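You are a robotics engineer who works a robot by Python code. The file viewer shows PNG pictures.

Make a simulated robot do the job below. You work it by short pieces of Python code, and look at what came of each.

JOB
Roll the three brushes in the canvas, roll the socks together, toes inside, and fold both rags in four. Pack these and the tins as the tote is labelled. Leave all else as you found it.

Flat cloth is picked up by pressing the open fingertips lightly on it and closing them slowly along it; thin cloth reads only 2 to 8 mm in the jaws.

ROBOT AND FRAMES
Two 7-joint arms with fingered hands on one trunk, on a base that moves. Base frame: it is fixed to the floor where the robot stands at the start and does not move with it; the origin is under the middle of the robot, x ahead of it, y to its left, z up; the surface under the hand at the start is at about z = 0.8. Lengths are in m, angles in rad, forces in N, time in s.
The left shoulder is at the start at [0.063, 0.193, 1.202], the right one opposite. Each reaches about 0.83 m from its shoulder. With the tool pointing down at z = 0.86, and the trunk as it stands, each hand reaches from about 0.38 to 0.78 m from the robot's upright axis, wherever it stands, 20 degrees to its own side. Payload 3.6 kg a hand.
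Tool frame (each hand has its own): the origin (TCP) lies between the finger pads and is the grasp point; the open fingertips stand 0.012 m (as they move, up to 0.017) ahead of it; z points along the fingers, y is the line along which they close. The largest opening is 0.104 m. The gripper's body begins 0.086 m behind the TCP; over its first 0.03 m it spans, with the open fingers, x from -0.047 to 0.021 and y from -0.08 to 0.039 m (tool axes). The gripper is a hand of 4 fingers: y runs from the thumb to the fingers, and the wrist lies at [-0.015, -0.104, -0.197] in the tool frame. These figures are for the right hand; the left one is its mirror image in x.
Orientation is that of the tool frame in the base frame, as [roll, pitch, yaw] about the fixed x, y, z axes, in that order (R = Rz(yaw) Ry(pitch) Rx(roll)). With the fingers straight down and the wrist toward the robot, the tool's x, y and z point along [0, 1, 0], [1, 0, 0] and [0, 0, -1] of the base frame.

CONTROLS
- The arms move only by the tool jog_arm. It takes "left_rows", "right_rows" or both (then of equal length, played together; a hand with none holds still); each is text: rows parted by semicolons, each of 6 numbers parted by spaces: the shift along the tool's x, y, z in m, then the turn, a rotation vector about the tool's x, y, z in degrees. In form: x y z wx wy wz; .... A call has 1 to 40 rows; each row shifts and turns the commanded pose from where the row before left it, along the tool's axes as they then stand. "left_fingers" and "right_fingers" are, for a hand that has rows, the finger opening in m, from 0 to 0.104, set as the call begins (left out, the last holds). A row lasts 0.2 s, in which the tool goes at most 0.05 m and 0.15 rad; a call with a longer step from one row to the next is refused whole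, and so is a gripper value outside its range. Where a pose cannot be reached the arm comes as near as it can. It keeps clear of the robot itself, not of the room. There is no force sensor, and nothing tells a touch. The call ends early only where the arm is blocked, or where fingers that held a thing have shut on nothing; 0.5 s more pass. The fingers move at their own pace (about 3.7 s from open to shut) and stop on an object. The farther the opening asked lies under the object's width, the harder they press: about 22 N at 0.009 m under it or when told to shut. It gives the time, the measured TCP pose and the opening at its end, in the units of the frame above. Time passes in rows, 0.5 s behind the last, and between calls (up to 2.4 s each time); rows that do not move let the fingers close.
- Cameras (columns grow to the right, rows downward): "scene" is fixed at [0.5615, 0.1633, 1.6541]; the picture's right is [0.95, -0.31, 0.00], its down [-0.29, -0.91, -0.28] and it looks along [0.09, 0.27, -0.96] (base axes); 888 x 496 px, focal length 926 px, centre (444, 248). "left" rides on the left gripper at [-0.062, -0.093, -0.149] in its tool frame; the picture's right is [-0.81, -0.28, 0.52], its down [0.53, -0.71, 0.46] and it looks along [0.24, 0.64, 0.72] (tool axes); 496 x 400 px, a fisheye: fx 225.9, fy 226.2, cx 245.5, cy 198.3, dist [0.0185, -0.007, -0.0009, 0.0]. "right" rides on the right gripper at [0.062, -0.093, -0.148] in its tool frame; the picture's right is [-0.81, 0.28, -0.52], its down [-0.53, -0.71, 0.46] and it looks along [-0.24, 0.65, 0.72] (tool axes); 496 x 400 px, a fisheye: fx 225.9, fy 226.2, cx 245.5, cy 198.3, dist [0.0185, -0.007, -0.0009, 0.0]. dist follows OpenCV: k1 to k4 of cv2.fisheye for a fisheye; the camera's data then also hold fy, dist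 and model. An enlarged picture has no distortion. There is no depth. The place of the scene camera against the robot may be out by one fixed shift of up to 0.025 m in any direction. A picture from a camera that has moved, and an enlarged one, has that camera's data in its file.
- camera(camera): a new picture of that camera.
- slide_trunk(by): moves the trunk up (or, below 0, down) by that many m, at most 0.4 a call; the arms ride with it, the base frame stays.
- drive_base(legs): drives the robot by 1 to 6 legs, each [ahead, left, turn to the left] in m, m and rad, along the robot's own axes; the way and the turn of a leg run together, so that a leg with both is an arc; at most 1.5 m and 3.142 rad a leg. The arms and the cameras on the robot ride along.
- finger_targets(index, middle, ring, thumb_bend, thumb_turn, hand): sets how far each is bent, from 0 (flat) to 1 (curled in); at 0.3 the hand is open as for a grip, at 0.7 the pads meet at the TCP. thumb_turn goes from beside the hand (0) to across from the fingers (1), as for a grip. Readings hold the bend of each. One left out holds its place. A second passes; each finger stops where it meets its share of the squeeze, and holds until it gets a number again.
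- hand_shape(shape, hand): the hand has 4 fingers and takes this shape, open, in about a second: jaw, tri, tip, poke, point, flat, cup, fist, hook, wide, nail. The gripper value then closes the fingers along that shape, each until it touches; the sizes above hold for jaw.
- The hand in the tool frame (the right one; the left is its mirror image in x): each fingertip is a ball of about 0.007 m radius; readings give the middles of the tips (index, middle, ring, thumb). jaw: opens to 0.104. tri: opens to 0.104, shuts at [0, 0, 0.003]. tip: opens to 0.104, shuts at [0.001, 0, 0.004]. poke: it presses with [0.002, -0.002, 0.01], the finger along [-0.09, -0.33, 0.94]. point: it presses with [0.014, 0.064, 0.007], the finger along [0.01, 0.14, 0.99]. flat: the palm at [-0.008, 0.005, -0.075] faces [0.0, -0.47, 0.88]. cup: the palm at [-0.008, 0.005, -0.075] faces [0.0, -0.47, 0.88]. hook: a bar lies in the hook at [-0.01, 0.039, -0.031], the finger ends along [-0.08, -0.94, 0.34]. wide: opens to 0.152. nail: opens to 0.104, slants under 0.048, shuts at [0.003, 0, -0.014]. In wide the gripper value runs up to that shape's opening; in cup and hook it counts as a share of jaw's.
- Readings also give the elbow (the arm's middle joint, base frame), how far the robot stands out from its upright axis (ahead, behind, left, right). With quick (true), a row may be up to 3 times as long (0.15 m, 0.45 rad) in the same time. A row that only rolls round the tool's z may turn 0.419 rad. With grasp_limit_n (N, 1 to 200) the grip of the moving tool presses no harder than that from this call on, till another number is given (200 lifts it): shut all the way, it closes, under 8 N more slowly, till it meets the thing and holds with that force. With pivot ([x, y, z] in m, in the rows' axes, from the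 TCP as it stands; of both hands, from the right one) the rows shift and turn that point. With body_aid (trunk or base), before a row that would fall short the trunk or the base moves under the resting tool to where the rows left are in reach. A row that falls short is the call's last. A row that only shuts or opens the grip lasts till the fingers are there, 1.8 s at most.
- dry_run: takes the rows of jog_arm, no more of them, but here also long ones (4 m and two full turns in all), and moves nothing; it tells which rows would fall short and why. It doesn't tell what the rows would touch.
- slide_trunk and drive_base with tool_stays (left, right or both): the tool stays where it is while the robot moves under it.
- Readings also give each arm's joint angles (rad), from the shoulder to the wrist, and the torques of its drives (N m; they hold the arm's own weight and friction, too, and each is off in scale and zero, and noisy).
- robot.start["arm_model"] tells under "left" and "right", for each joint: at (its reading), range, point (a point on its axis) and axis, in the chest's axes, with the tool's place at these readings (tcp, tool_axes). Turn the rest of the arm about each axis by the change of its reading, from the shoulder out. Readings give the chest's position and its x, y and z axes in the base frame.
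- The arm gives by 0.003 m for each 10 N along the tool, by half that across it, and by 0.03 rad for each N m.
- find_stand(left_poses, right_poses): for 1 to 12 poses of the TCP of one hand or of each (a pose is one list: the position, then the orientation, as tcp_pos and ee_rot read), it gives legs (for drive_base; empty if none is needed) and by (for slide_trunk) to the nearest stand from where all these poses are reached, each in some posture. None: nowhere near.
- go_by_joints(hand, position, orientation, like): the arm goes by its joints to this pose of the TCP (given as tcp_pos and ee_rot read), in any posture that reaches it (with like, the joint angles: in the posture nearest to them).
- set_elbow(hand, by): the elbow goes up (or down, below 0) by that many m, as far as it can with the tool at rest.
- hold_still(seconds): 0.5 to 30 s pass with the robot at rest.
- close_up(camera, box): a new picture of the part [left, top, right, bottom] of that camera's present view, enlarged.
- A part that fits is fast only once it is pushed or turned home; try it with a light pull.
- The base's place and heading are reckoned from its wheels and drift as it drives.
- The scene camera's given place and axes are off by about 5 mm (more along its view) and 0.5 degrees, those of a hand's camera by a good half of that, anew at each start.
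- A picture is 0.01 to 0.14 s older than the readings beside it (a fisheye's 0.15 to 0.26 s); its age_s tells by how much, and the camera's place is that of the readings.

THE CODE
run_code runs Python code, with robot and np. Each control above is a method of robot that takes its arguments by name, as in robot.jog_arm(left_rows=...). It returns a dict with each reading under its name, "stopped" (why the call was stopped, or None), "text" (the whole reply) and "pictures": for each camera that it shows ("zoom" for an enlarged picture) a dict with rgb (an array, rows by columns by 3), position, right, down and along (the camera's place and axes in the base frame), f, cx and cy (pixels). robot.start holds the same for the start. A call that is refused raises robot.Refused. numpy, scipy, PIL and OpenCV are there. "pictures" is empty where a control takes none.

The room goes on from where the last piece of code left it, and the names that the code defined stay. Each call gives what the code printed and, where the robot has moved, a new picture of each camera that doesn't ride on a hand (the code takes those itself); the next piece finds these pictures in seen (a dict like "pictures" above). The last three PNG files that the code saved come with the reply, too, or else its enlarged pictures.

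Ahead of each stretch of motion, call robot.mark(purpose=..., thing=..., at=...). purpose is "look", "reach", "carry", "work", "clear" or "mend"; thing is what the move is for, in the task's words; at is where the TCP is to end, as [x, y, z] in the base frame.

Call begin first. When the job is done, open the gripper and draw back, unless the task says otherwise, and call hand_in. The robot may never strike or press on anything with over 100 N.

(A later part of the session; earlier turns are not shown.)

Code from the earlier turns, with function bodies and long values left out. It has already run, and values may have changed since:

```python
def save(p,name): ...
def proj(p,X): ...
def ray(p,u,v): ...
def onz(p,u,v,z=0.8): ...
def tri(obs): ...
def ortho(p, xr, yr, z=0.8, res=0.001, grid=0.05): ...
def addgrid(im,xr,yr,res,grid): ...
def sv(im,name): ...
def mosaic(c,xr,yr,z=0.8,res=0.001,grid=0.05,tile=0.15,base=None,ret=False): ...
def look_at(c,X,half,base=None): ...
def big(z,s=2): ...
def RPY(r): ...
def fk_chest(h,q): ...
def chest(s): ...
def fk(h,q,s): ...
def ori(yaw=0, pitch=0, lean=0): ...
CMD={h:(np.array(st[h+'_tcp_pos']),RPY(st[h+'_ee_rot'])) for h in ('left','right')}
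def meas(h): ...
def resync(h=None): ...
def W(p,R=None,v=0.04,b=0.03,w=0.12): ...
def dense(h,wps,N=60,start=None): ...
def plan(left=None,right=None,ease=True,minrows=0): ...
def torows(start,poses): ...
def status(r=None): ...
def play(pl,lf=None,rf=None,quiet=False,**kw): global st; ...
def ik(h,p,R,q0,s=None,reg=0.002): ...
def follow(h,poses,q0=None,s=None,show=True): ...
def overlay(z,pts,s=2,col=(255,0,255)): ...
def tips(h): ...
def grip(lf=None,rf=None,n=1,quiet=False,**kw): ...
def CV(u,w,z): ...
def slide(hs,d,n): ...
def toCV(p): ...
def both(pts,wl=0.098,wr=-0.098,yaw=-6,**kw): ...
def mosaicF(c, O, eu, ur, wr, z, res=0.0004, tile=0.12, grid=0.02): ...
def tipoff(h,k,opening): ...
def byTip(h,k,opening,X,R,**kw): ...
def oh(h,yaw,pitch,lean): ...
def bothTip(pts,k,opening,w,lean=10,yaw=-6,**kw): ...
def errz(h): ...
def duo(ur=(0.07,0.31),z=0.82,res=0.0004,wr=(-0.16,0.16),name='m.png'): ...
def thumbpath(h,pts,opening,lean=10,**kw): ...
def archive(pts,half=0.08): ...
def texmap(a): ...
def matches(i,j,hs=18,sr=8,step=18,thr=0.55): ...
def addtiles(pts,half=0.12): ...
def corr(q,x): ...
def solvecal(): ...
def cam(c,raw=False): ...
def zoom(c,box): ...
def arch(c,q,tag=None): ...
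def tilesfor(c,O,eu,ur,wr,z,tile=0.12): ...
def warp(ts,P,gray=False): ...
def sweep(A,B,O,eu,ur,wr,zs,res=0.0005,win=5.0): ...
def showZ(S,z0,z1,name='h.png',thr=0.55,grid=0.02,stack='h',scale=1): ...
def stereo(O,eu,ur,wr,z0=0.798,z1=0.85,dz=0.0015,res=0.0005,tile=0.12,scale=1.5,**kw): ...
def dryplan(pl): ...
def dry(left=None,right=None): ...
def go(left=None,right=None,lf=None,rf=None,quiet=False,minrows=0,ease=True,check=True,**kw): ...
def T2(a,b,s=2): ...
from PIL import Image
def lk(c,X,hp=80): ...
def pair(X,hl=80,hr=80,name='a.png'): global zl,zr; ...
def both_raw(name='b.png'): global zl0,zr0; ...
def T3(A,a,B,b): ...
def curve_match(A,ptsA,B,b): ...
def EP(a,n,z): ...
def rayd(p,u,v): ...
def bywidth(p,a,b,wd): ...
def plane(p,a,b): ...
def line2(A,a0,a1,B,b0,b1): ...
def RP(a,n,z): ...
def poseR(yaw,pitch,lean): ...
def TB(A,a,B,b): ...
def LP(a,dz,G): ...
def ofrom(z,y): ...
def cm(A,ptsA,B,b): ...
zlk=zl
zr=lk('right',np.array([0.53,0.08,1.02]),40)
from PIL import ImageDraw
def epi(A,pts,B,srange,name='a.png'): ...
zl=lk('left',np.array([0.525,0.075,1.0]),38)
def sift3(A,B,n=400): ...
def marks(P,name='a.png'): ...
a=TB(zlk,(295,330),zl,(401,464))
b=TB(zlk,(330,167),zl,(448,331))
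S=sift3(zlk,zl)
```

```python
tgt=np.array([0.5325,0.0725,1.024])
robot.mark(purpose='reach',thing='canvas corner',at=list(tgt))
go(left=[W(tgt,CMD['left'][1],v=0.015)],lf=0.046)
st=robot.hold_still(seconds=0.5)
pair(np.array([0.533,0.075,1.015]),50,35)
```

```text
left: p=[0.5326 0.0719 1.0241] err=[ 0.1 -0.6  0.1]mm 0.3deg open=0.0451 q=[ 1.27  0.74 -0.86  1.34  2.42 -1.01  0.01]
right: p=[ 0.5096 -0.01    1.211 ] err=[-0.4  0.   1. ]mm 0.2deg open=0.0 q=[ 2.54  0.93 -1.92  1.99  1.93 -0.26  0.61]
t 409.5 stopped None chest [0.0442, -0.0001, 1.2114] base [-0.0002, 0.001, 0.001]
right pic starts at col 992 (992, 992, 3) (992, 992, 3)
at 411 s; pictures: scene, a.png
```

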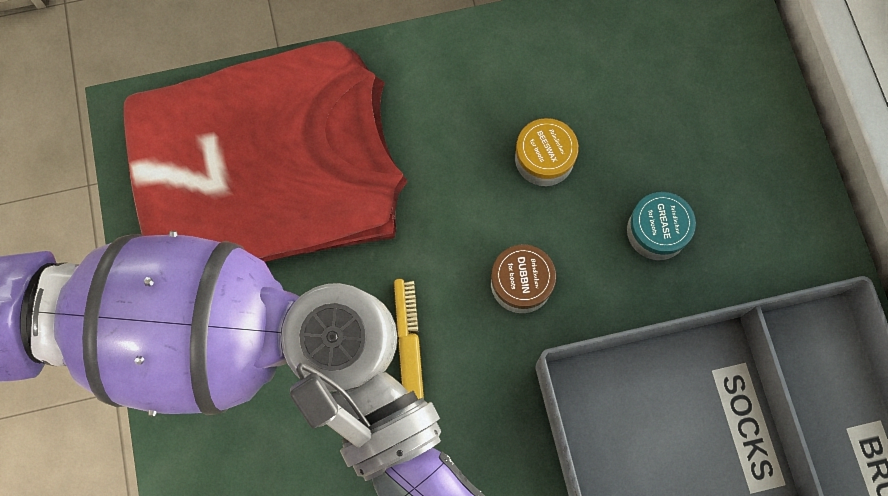

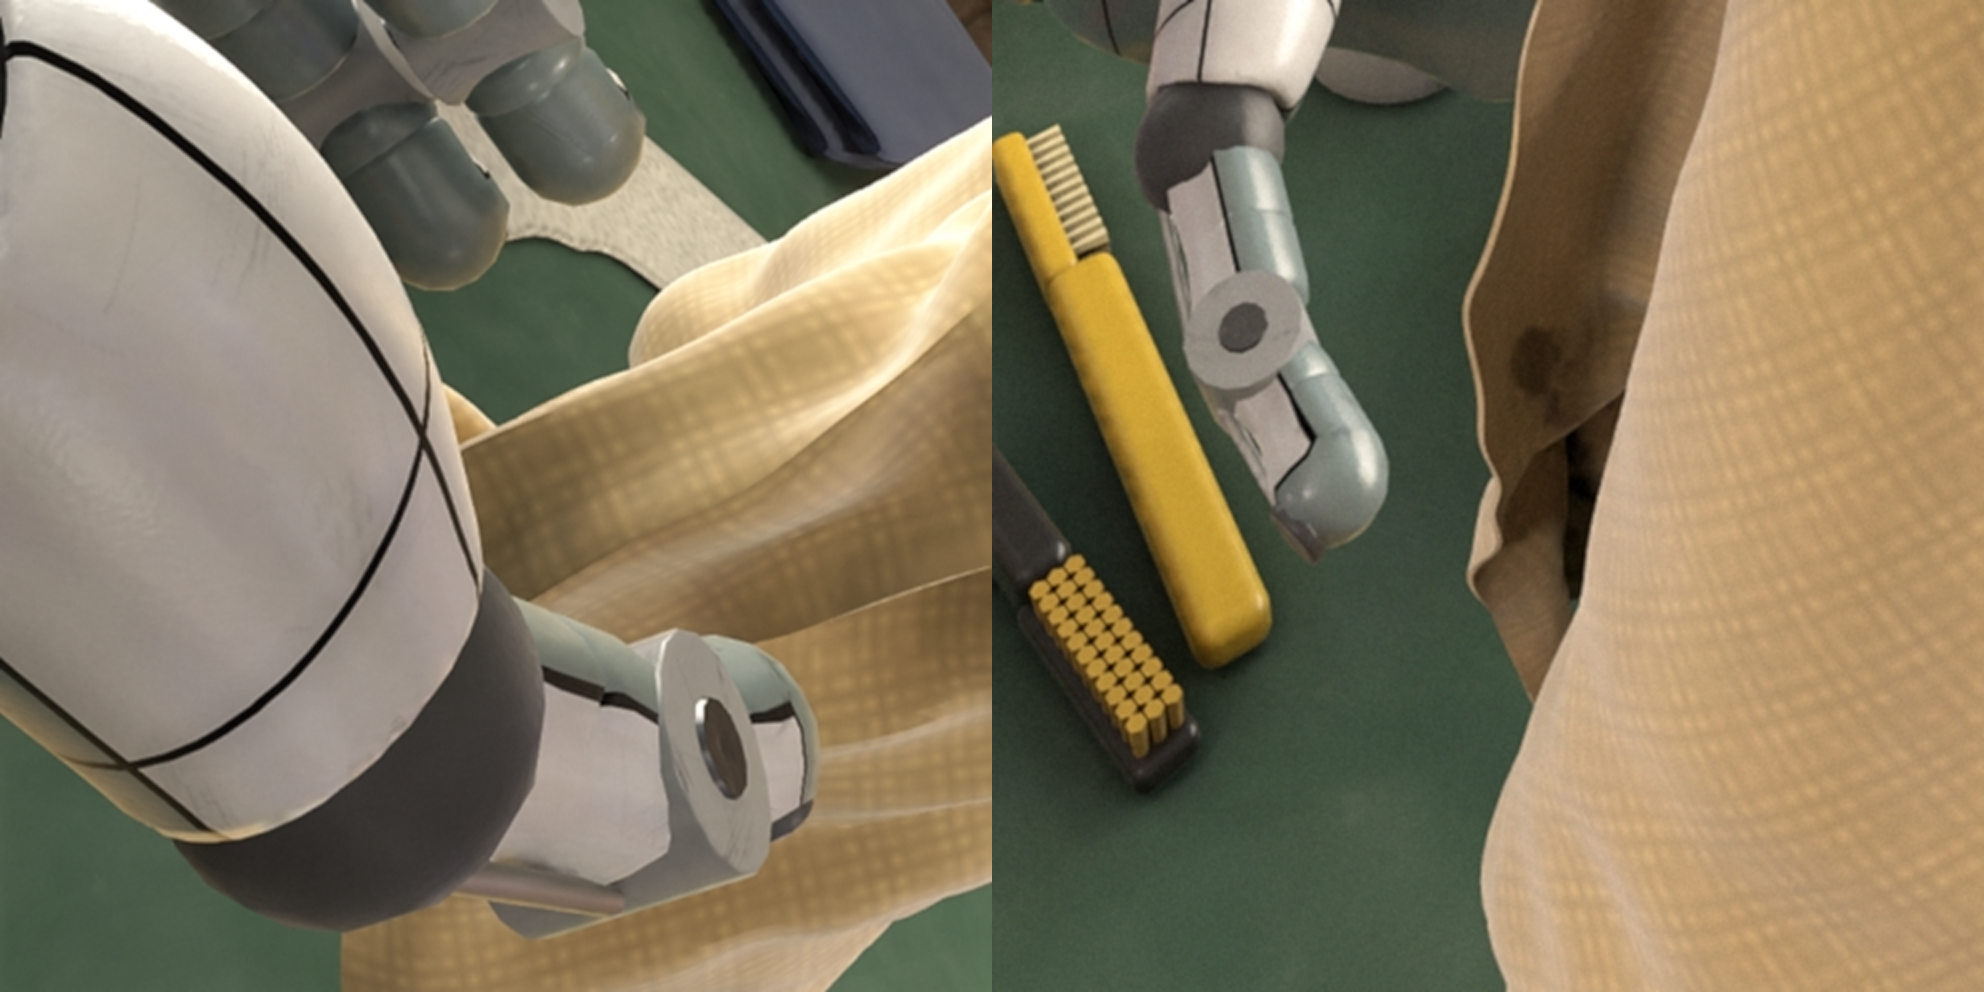

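```python
marks([(0.5371,0.0953,1.0076),(0.5371,0.0957,1.0189),(0.5342,0.0885,1.0336),(0.5362,0.0764,0.9974),(0.5484,0.0543,0.9981),(0.549,0.0685,1.0065),CMD['left'][0],(0.513,0.055,0.99)])
S=sift3(zlk,zl)
for o in S:
    u,v=o[0]
    if o[2]<0.002 and 0.98<o[1][2]<1.1 and u>300 and v<520-(u-500)*0.25 and v>330-(u-295)*0.6: print(o[0],o[1],o[2])
```

```text
[637. 175.] [0.5329 0.0547 1.0231] 0.0002
[657. 408.] [0.5154 0.0517 1.0108] 0.0002
[662. 234.] [0.5279 0.0414 1.0171] 0.001
[666. 420.] [0.5142 0.0511 1.0106] 0.0002
[685. 272.] [0.5239 0.0613 1.0241] 0.0002
[697. 245.] [0.5251 0.0575 1.025 ] 0.0002
[707. 261.] [0.5236 0.0601 1.0258] 0.0002
[716. 145.] [0.5311 0.0517 1.0296] 0.0002
[725. 200.] [0.5269 0.0545 1.0284] 0.0002
[733. 230.] [0.5245 0.0564 1.028 ] 0.0002
[736. 151.] [0.5297 0.0511 1.0306] 0.0002
[736. 173.] [0.5282 0.0527 1.03  ] 0.0002
[741. 326.] [0.5177 0.0595 1.0247] 0.0004
[749. 192.] [0.5262 0.0537 1.0303] 0.0002
[755. 222.] [0.524  0.0556 1.0298] 0.0002
[771. 226.] [0.523  0.056  1.0309] 0.0002
[774. 124.] [0.5298 0.0491 1.0342] 0.0002
[784. 203.] [0.5239 0.0533 1.0322] 0.0002
[786. 359.] [0.5128 0.049  1.0225] 0.0002
[793. 131.] [0.5285 0.0483 1.0351] 0.0004
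[797. 241.] [0.5209 0.0589 1.033 ] 0.0002
[814. 137.] [0.527  0.0493 1.0366] 0.0004
[817. 123.] [0.5279 0.0477 1.0371] 0.0002
[822. 108.] [0.5286 0.0477 1.0382] 0.0002
[827.  96.] [0.5292 0.0477 1.0393] 0.0004
[830.  85.] [0.5299 0.0452 1.0394] 0.0002
[833.  76.] [0.5303 0.0449 1.04  ] 0.0002
[838. 128.] [0.5265 0.0478 1.0384] 0.0002
[839. 112.] [0.5275 0.0473 1.0391] 0.0002
[842. 237.] [0.5192 0.0614 1.0373] 0.0002
[846. 229.] [0.5194 0.058  1.0369] 0.0002
[848. 101.] [0.5279 0.0438 1.0394] 0.0002
[849. 168.] [0.5232 0.0505 1.0379] 0.0002
[855. 153.] [0.5239 0.0493 1.0387] 0.0002
[864. 107.] [0.5267 0.0454 1.0407] 0.0002
[866. 168.] [0.5224 0.0504 1.0391] 0.0002
[866.  79.] [0.5285 0.0434 1.0418] 0.0002
[876.  62.] [0.5293 0.0414 1.0429] 0.0002
[885. 391.] [0.5062 0.0494 1.0284] 0.0002
[889.  76.] [0.5276 0.0419 1.0433] 0.0002
[893. 295.] [0.5123 0.0481 1.0336] 0.0
[899.  58.] [0.5284 0.0404 1.0446] 0.0002
[901.  89.] [0.5261 0.0432 1.0438] 0.0002
[919. 354.] [0.5071 0.0482 1.0325] 0.0002
[919. 354.] [0.5071 0.0482 1.0325] 0.0002
[933. 220.] [0.5158 0.0502 1.0411] 0.0002
[940. 399.] [0.5068 0.0884 1.0447] 0.0004
[940.  96.] [0.5239 0.0498 1.048 ] 0.0002
[946. 110.] [0.5227 0.053  1.0486] 0.0002
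[952. 304.] [0.509  0.0462 1.0369] 0.0002
[955. 150.] [0.5197 0.0536 1.0473] 0.0004
[959. 327.] [0.507  0.046  1.0361] 0.0002
[961. 291.] [0.5094 0.0457 1.0381] 0.0002
[962. 102.] [0.5226 0.0534 1.0501] 0.0002
[962. 118.] [0.5216 0.0551 1.0498] 0.0002
[962.  88.] [0.5234 0.0531 1.0508] 0.0002
[969. 311.] [0.5076 0.0459 1.0376] 0.0
[973. 128.] [0.5204 0.0549 1.05  ] 0.0002
[974. 138.] [0.5197 0.0563 1.0499] 0.0002
[976. 298.] [0.5083 0.0465 1.039 ] 0.0002
[977. 117.] [0.5209 0.0522 1.0502] 0.0004
at 411 s; pictures: a.png
```

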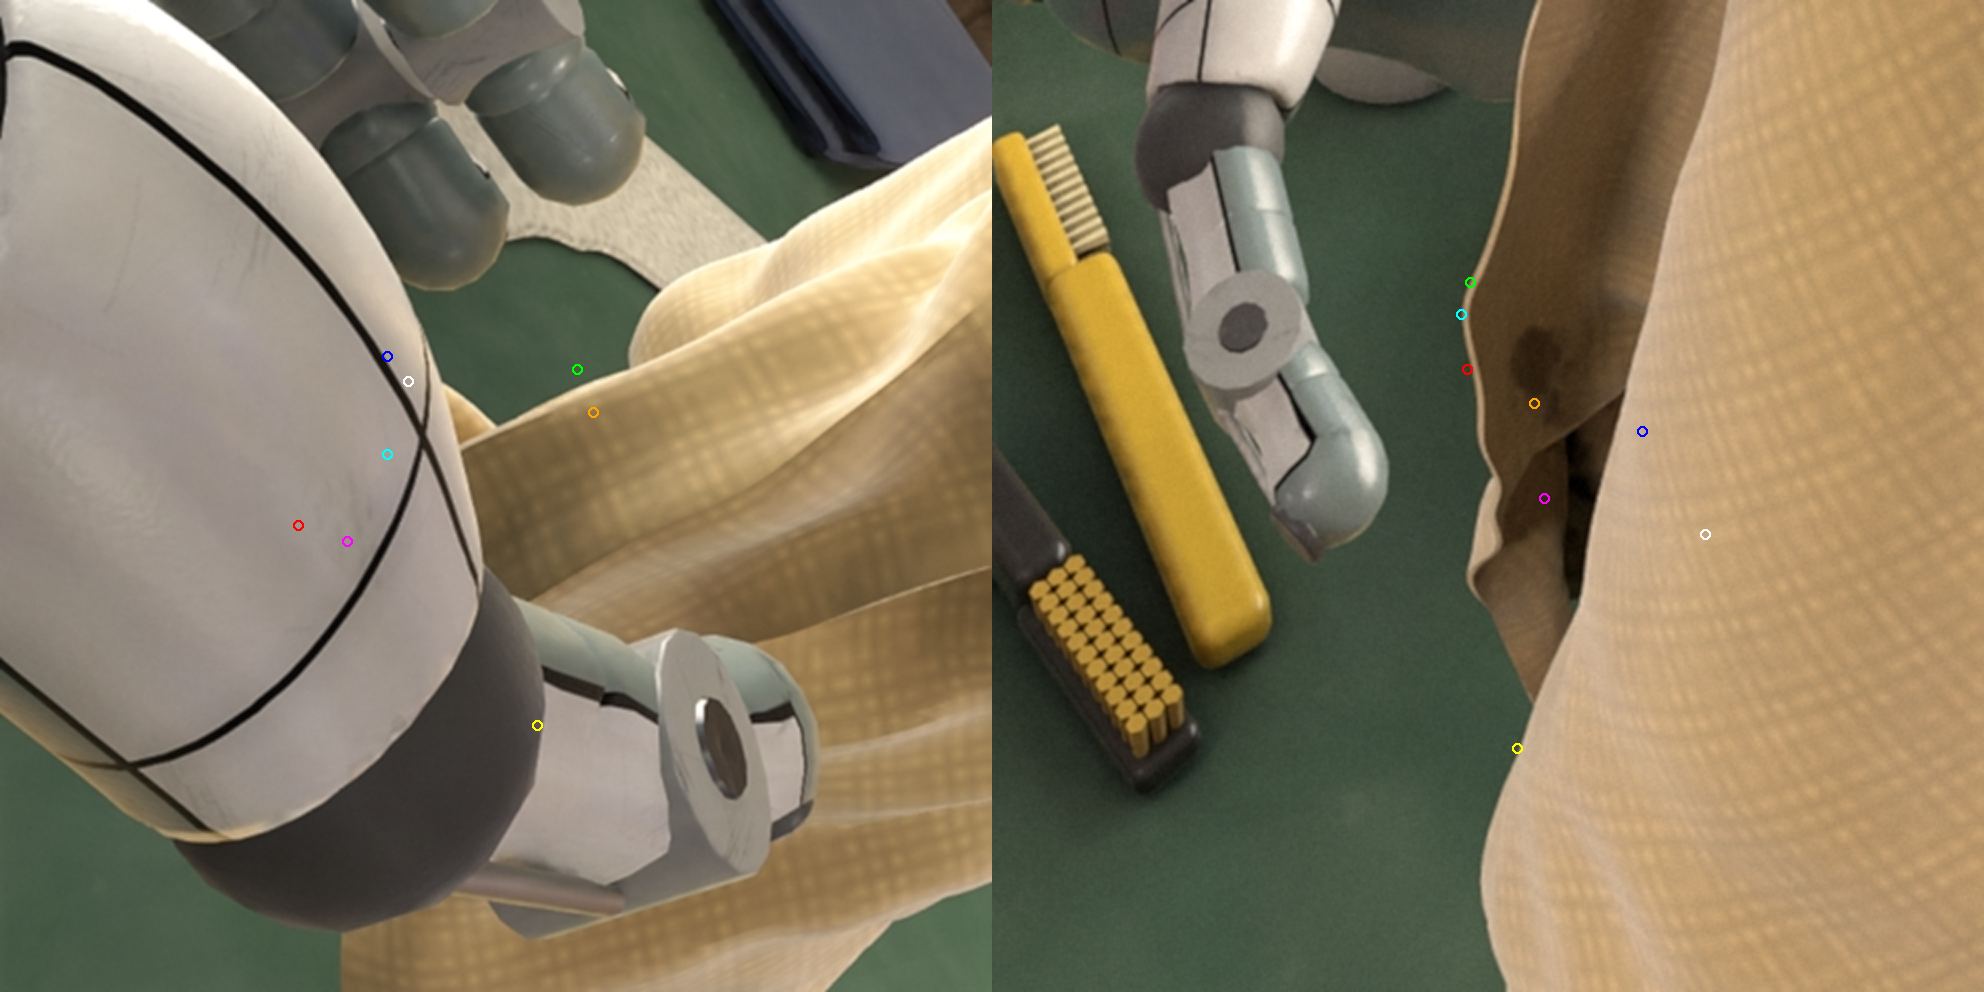

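```python
p,R=CMD['left']
tgt=p+R@np.array([0.002,0.004,0.030]); print(tgt)
robot.mark(purpose='reach',thing='canvas corner',at=list(tgt))
go(left=[W(tgt,R,v=0.012)],lf=0.046)
pair(np.array([0.525,0.05,1.015]),55,35,name='b.png')
robot.mark(purpose='work',thing='canvas corner',at=list(tgt))
grip(lf=0.0,n=2,grasp_limit_n=15)
pair(np.array([0.525,0.05,1.015]),55,35)
```

```text
[0.52232466 0.04484275 1.01682094]
left: p=[0.5232 0.0445 1.0169] err=[ 0.9 -0.3  0.1]mm 0.3deg open=0.0451 q=[ 1.24  0.72 -0.87  1.41  2.38 -0.93  0.03]
right: p=[ 0.5097 -0.01    1.211 ] err=[-0.3  0.   1. ]mm 0.2deg open=0.0 q=[ 2.54  0.93 -1.92  1.99  1.93 -0.26  0.61]
t 411.9 stopped None chest [0.0442, -0.0, 1.2114] base [-0.0002, 0.001, 0.001]
right pic starts at col 992 (992, 992, 3) (992, 992, 3)
left: p=[0.5231 0.0444 1.017 ] err=[ 0.8 -0.4  0.2]mm 0.3deg open=0.0 q=[ 1.25  0.72 -0.88  1.41  2.38 -0.93  0.03]
right: p=[ 0.5096 -0.01    1.211 ] err=[-0.4  0.   1. ]mm 0.2deg open=0.0 q=[ 2.54  0.93 -1.92  1.99  1.93 -0.26  0.61]
t 415.4 stopped None chest [0.0442, -0.0, 1.2114] base [-0.0002, 0.001, 0.001]
right pic starts at col 992 (992, 992, 3) (992, 992, 3)
at 416 s; pictures: scene, b.png, a.png
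```

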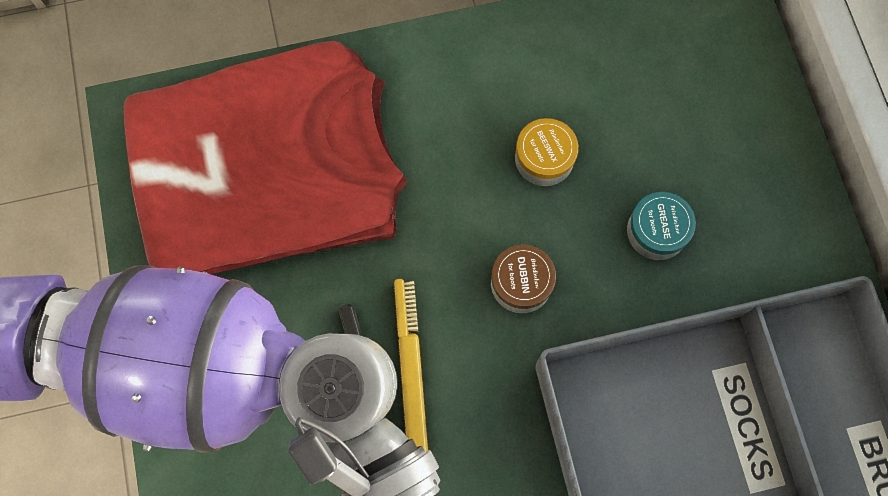

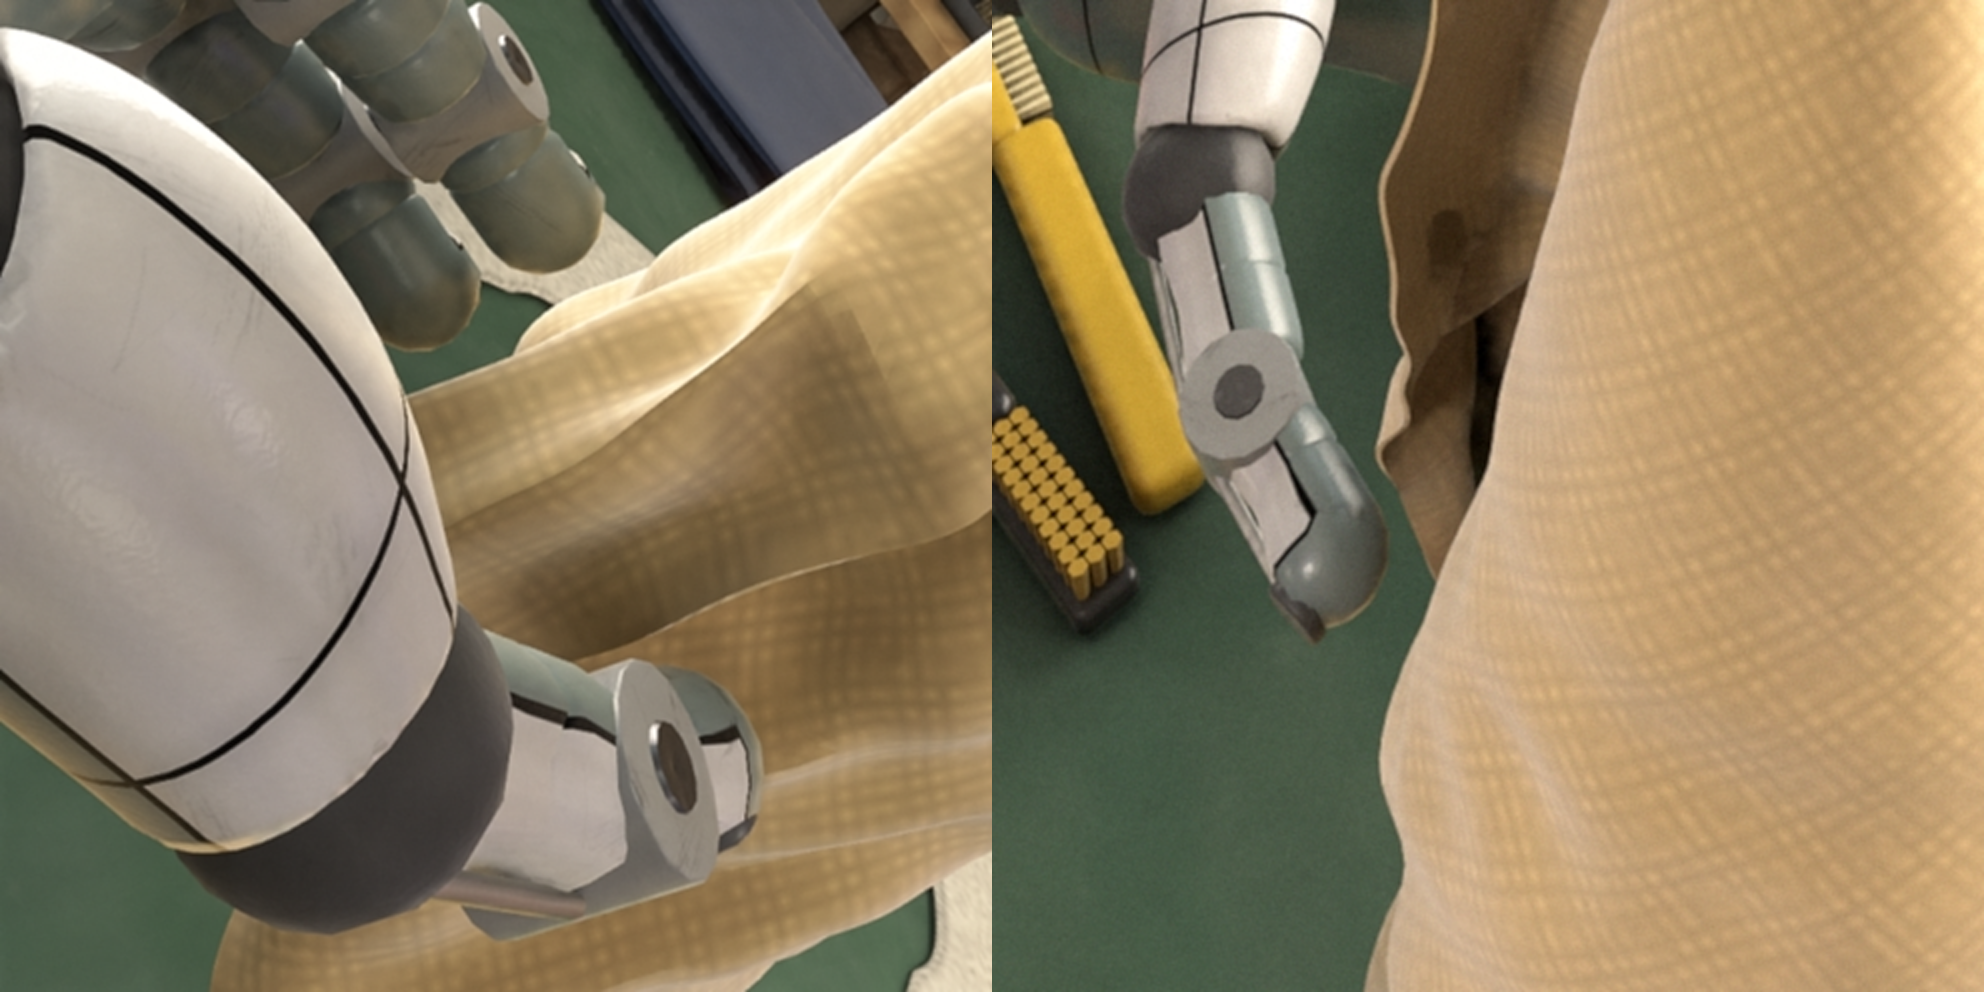

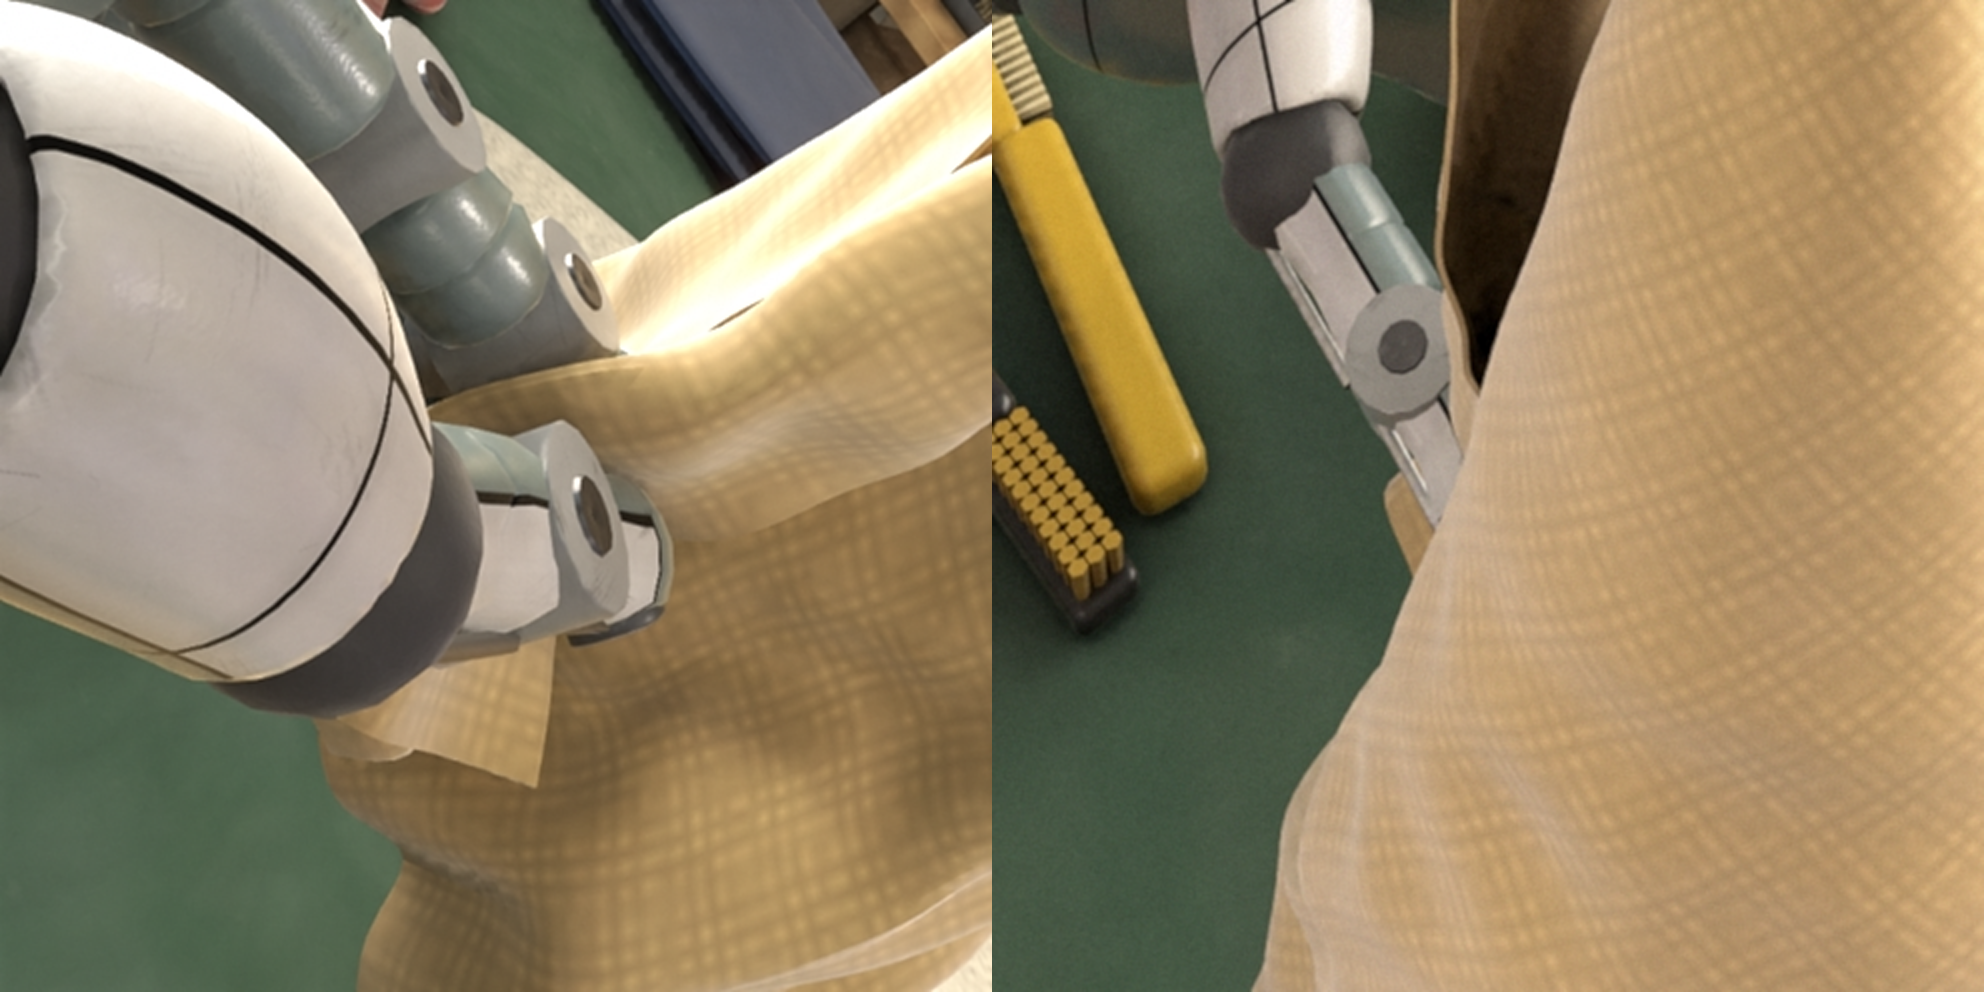

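```python
pl_=CV(0.09,0.112,1.105); pr_=CV(0.09,-0.09,1.135)
robot.mark(purpose='mend',thing='canvas',at=list(pl_))
try:
    go(left=[W(pl_,oh('left',-6,0,15),v=0.025,w=0.1)],right=[W(pr_,oh('right',-6,0,30),v=0.025,w=0.1)])
except RuntimeError as e: print(e)
st=robot.hold_still(seconds=1.0)
both_raw()
```

```text
left: p=[0.4384 0.0974 1.1052] err=[ 1.2 -0.6  0.2]mm 0.3deg open=0.0 q=[ 2.04  1.   -1.26  2.32  1.28 -1.38  1.34]
right: p=[ 0.4161 -0.1027  1.1358] err=[0.  0.2 0.8]mm 0.3deg open=0.0 q=[ 2.63  1.17 -1.83  2.46  1.34 -1.04  1.7 ]
t 419.5 stopped None chest [0.0444, -0.0001, 1.2113] base [-0.0002, 0.001, 0.001]
at 421 s; pictures: scene, b.png
```

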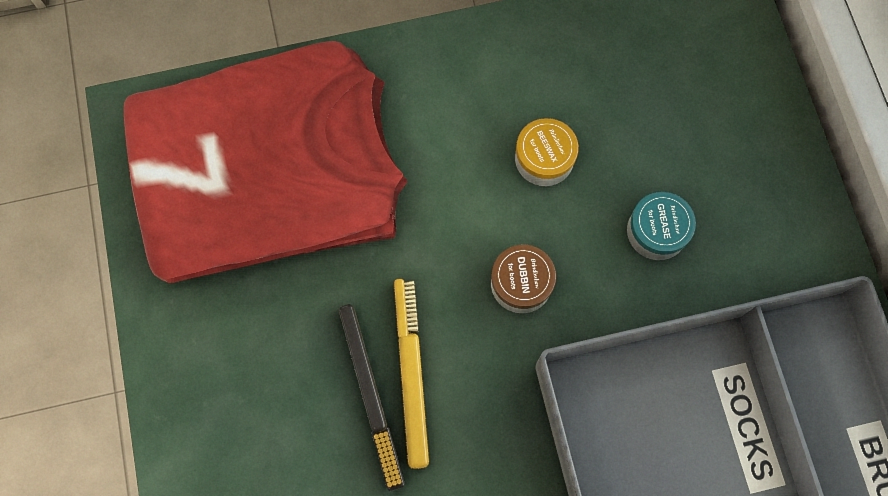

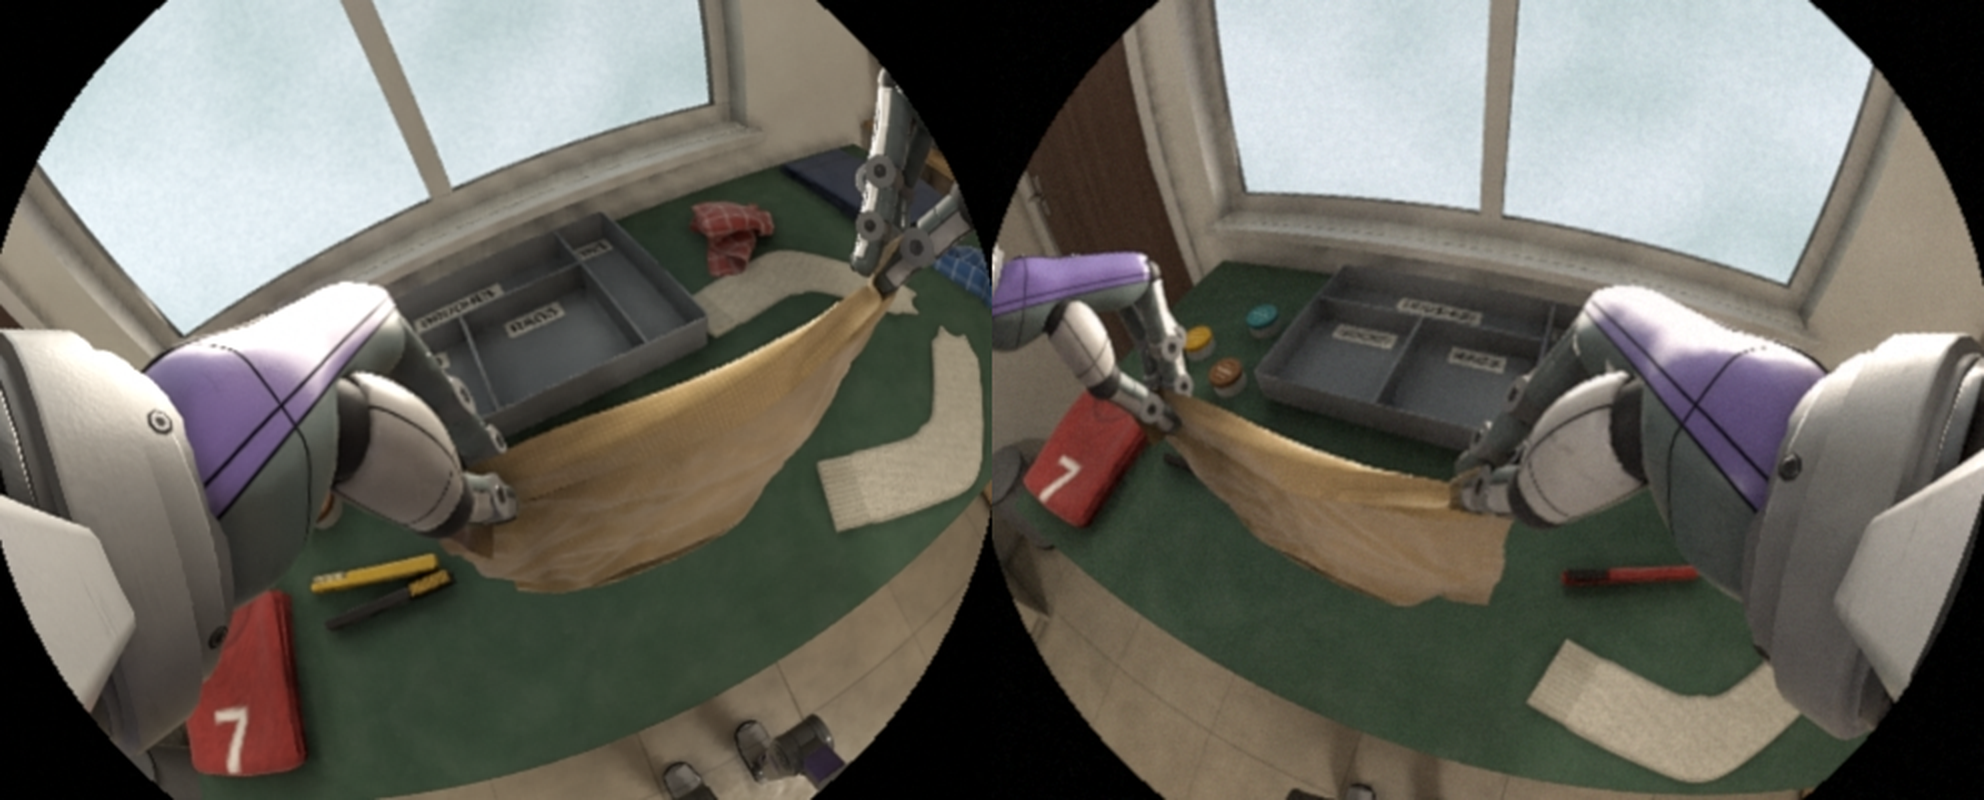

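```python
pair(CV(0.08,0.01,0.98),85,85)
```

```text
right pic starts at col 992 (992, 992, 3) (992, 992, 3)
at 421 s; pictures: a.png
```

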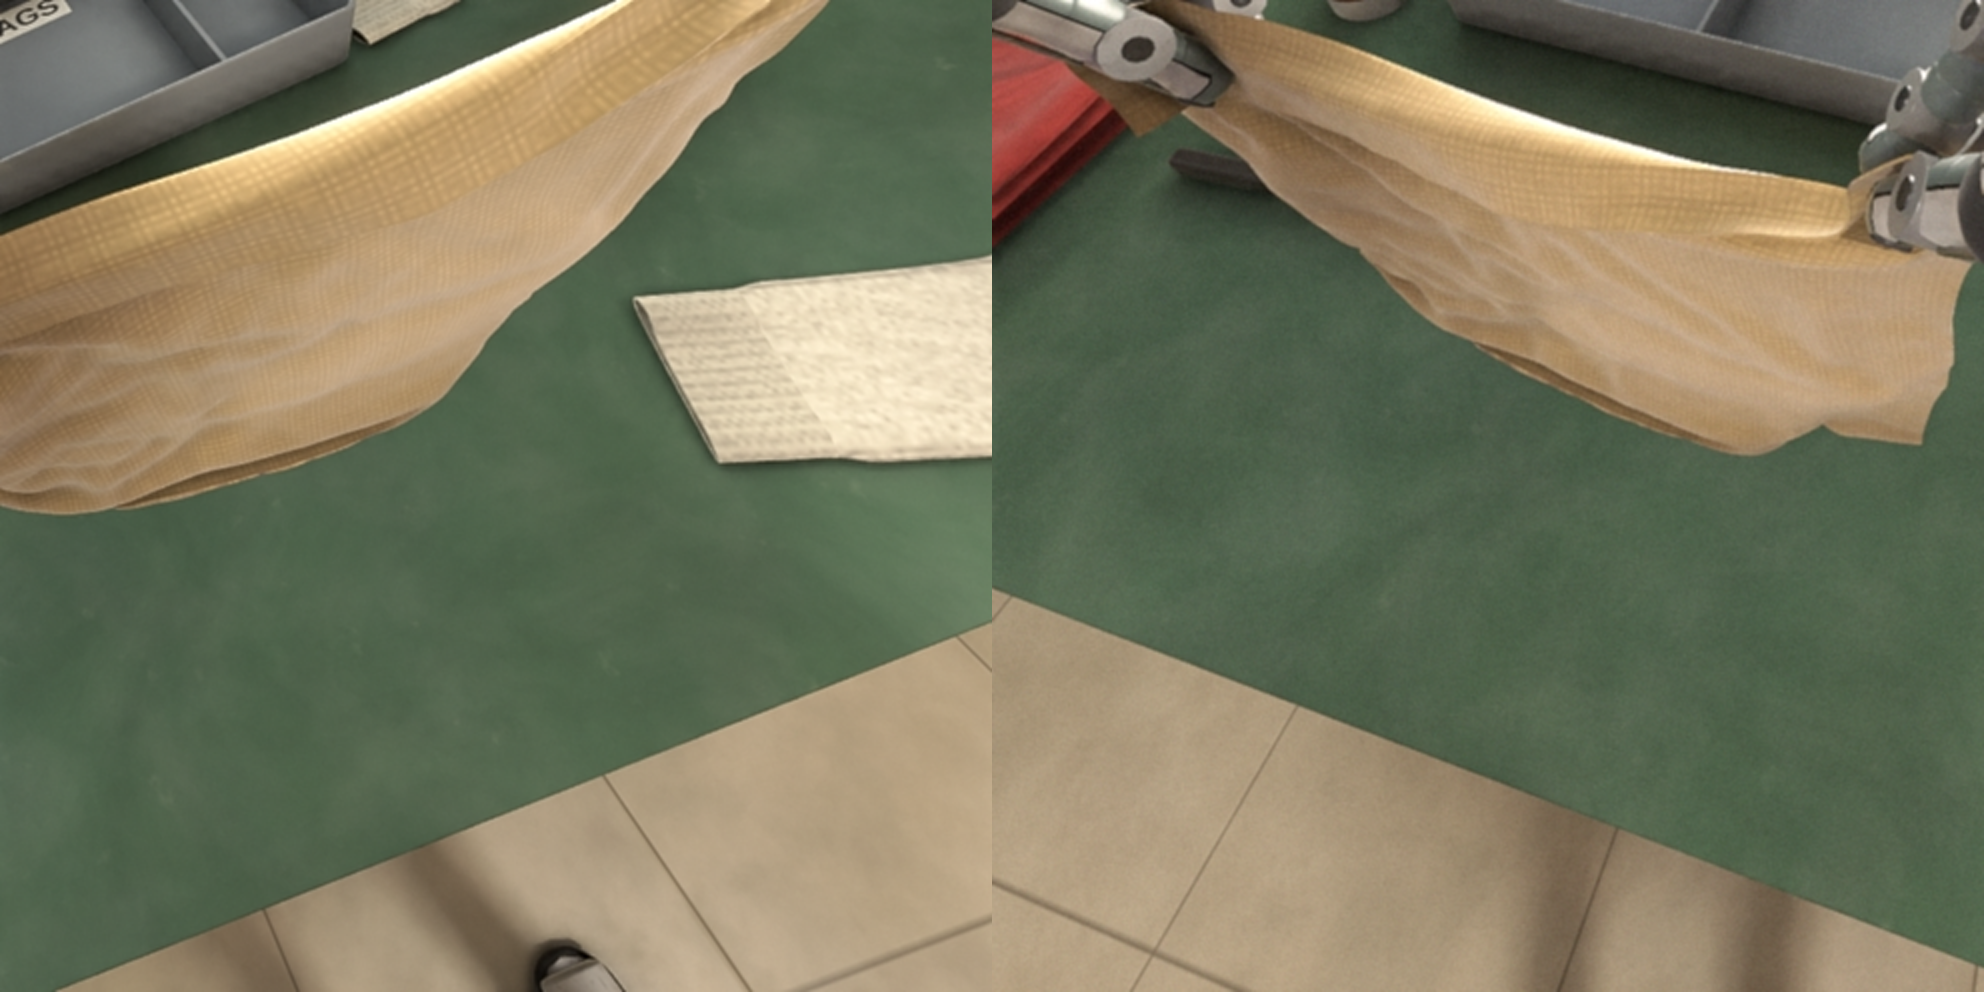

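```python
L=[W(CV(0.02,0.115,1.045),oh('left',-6,5,15),v=0.025),W(CV(0.06,0.115,0.99),oh('left',-6,0,15),v=0.025),W(CV(0.16,0.117,0.905),oh('left',-6,-5,12),v=0.025),W(CV(0.245,0.117,0.86),oh('left',-6,-5,10),v=0.02)]
Rr=[W(CV(0.02,-0.092,1.07),oh('right',-6,5,30),v=0.025),W(CV(0.065,-0.092,1.01),oh('right',-6,0,28),v=0.025),W(CV(0.175,-0.092,0.915),oh('right',-6,-5,20),v=0.025),W(CV(0.262,-0.092,0.865),oh('right',-6,-3,15),v=0.02)]
robot.mark(purpose='carry',thing='canvas',at=list(CV(0.245,0.117,0.86)))
try: go(left=L,right=Rr)
except RuntimeError as e: print(e)
both_raw()
duo(ur=(-0.05,0.31),z=0.805,res=0.0004,wr=(-0.18,0.2))
```

```text
DRY: ['left hand would fall short: row 3, 4 (row 3: joint 4 at its end (1 is at the shoulder); short by 0.012 m and 0.017 rad; another posture of the arm reaches the last pose; with body_aid the robot looks for a place from which the rows are in reach)', 'right hand would fall short: row 2, 3, 4 (row 2: joint 4 at its end (1 is at the shoulder); short by 0.023 m and 0.017 rad; another posture of the arm reaches the last pose; with body_aid the robot looks for a place from which the rows are in reach)']
dry run fails
at 421 s; pictures: scene, b.png, m.png
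```

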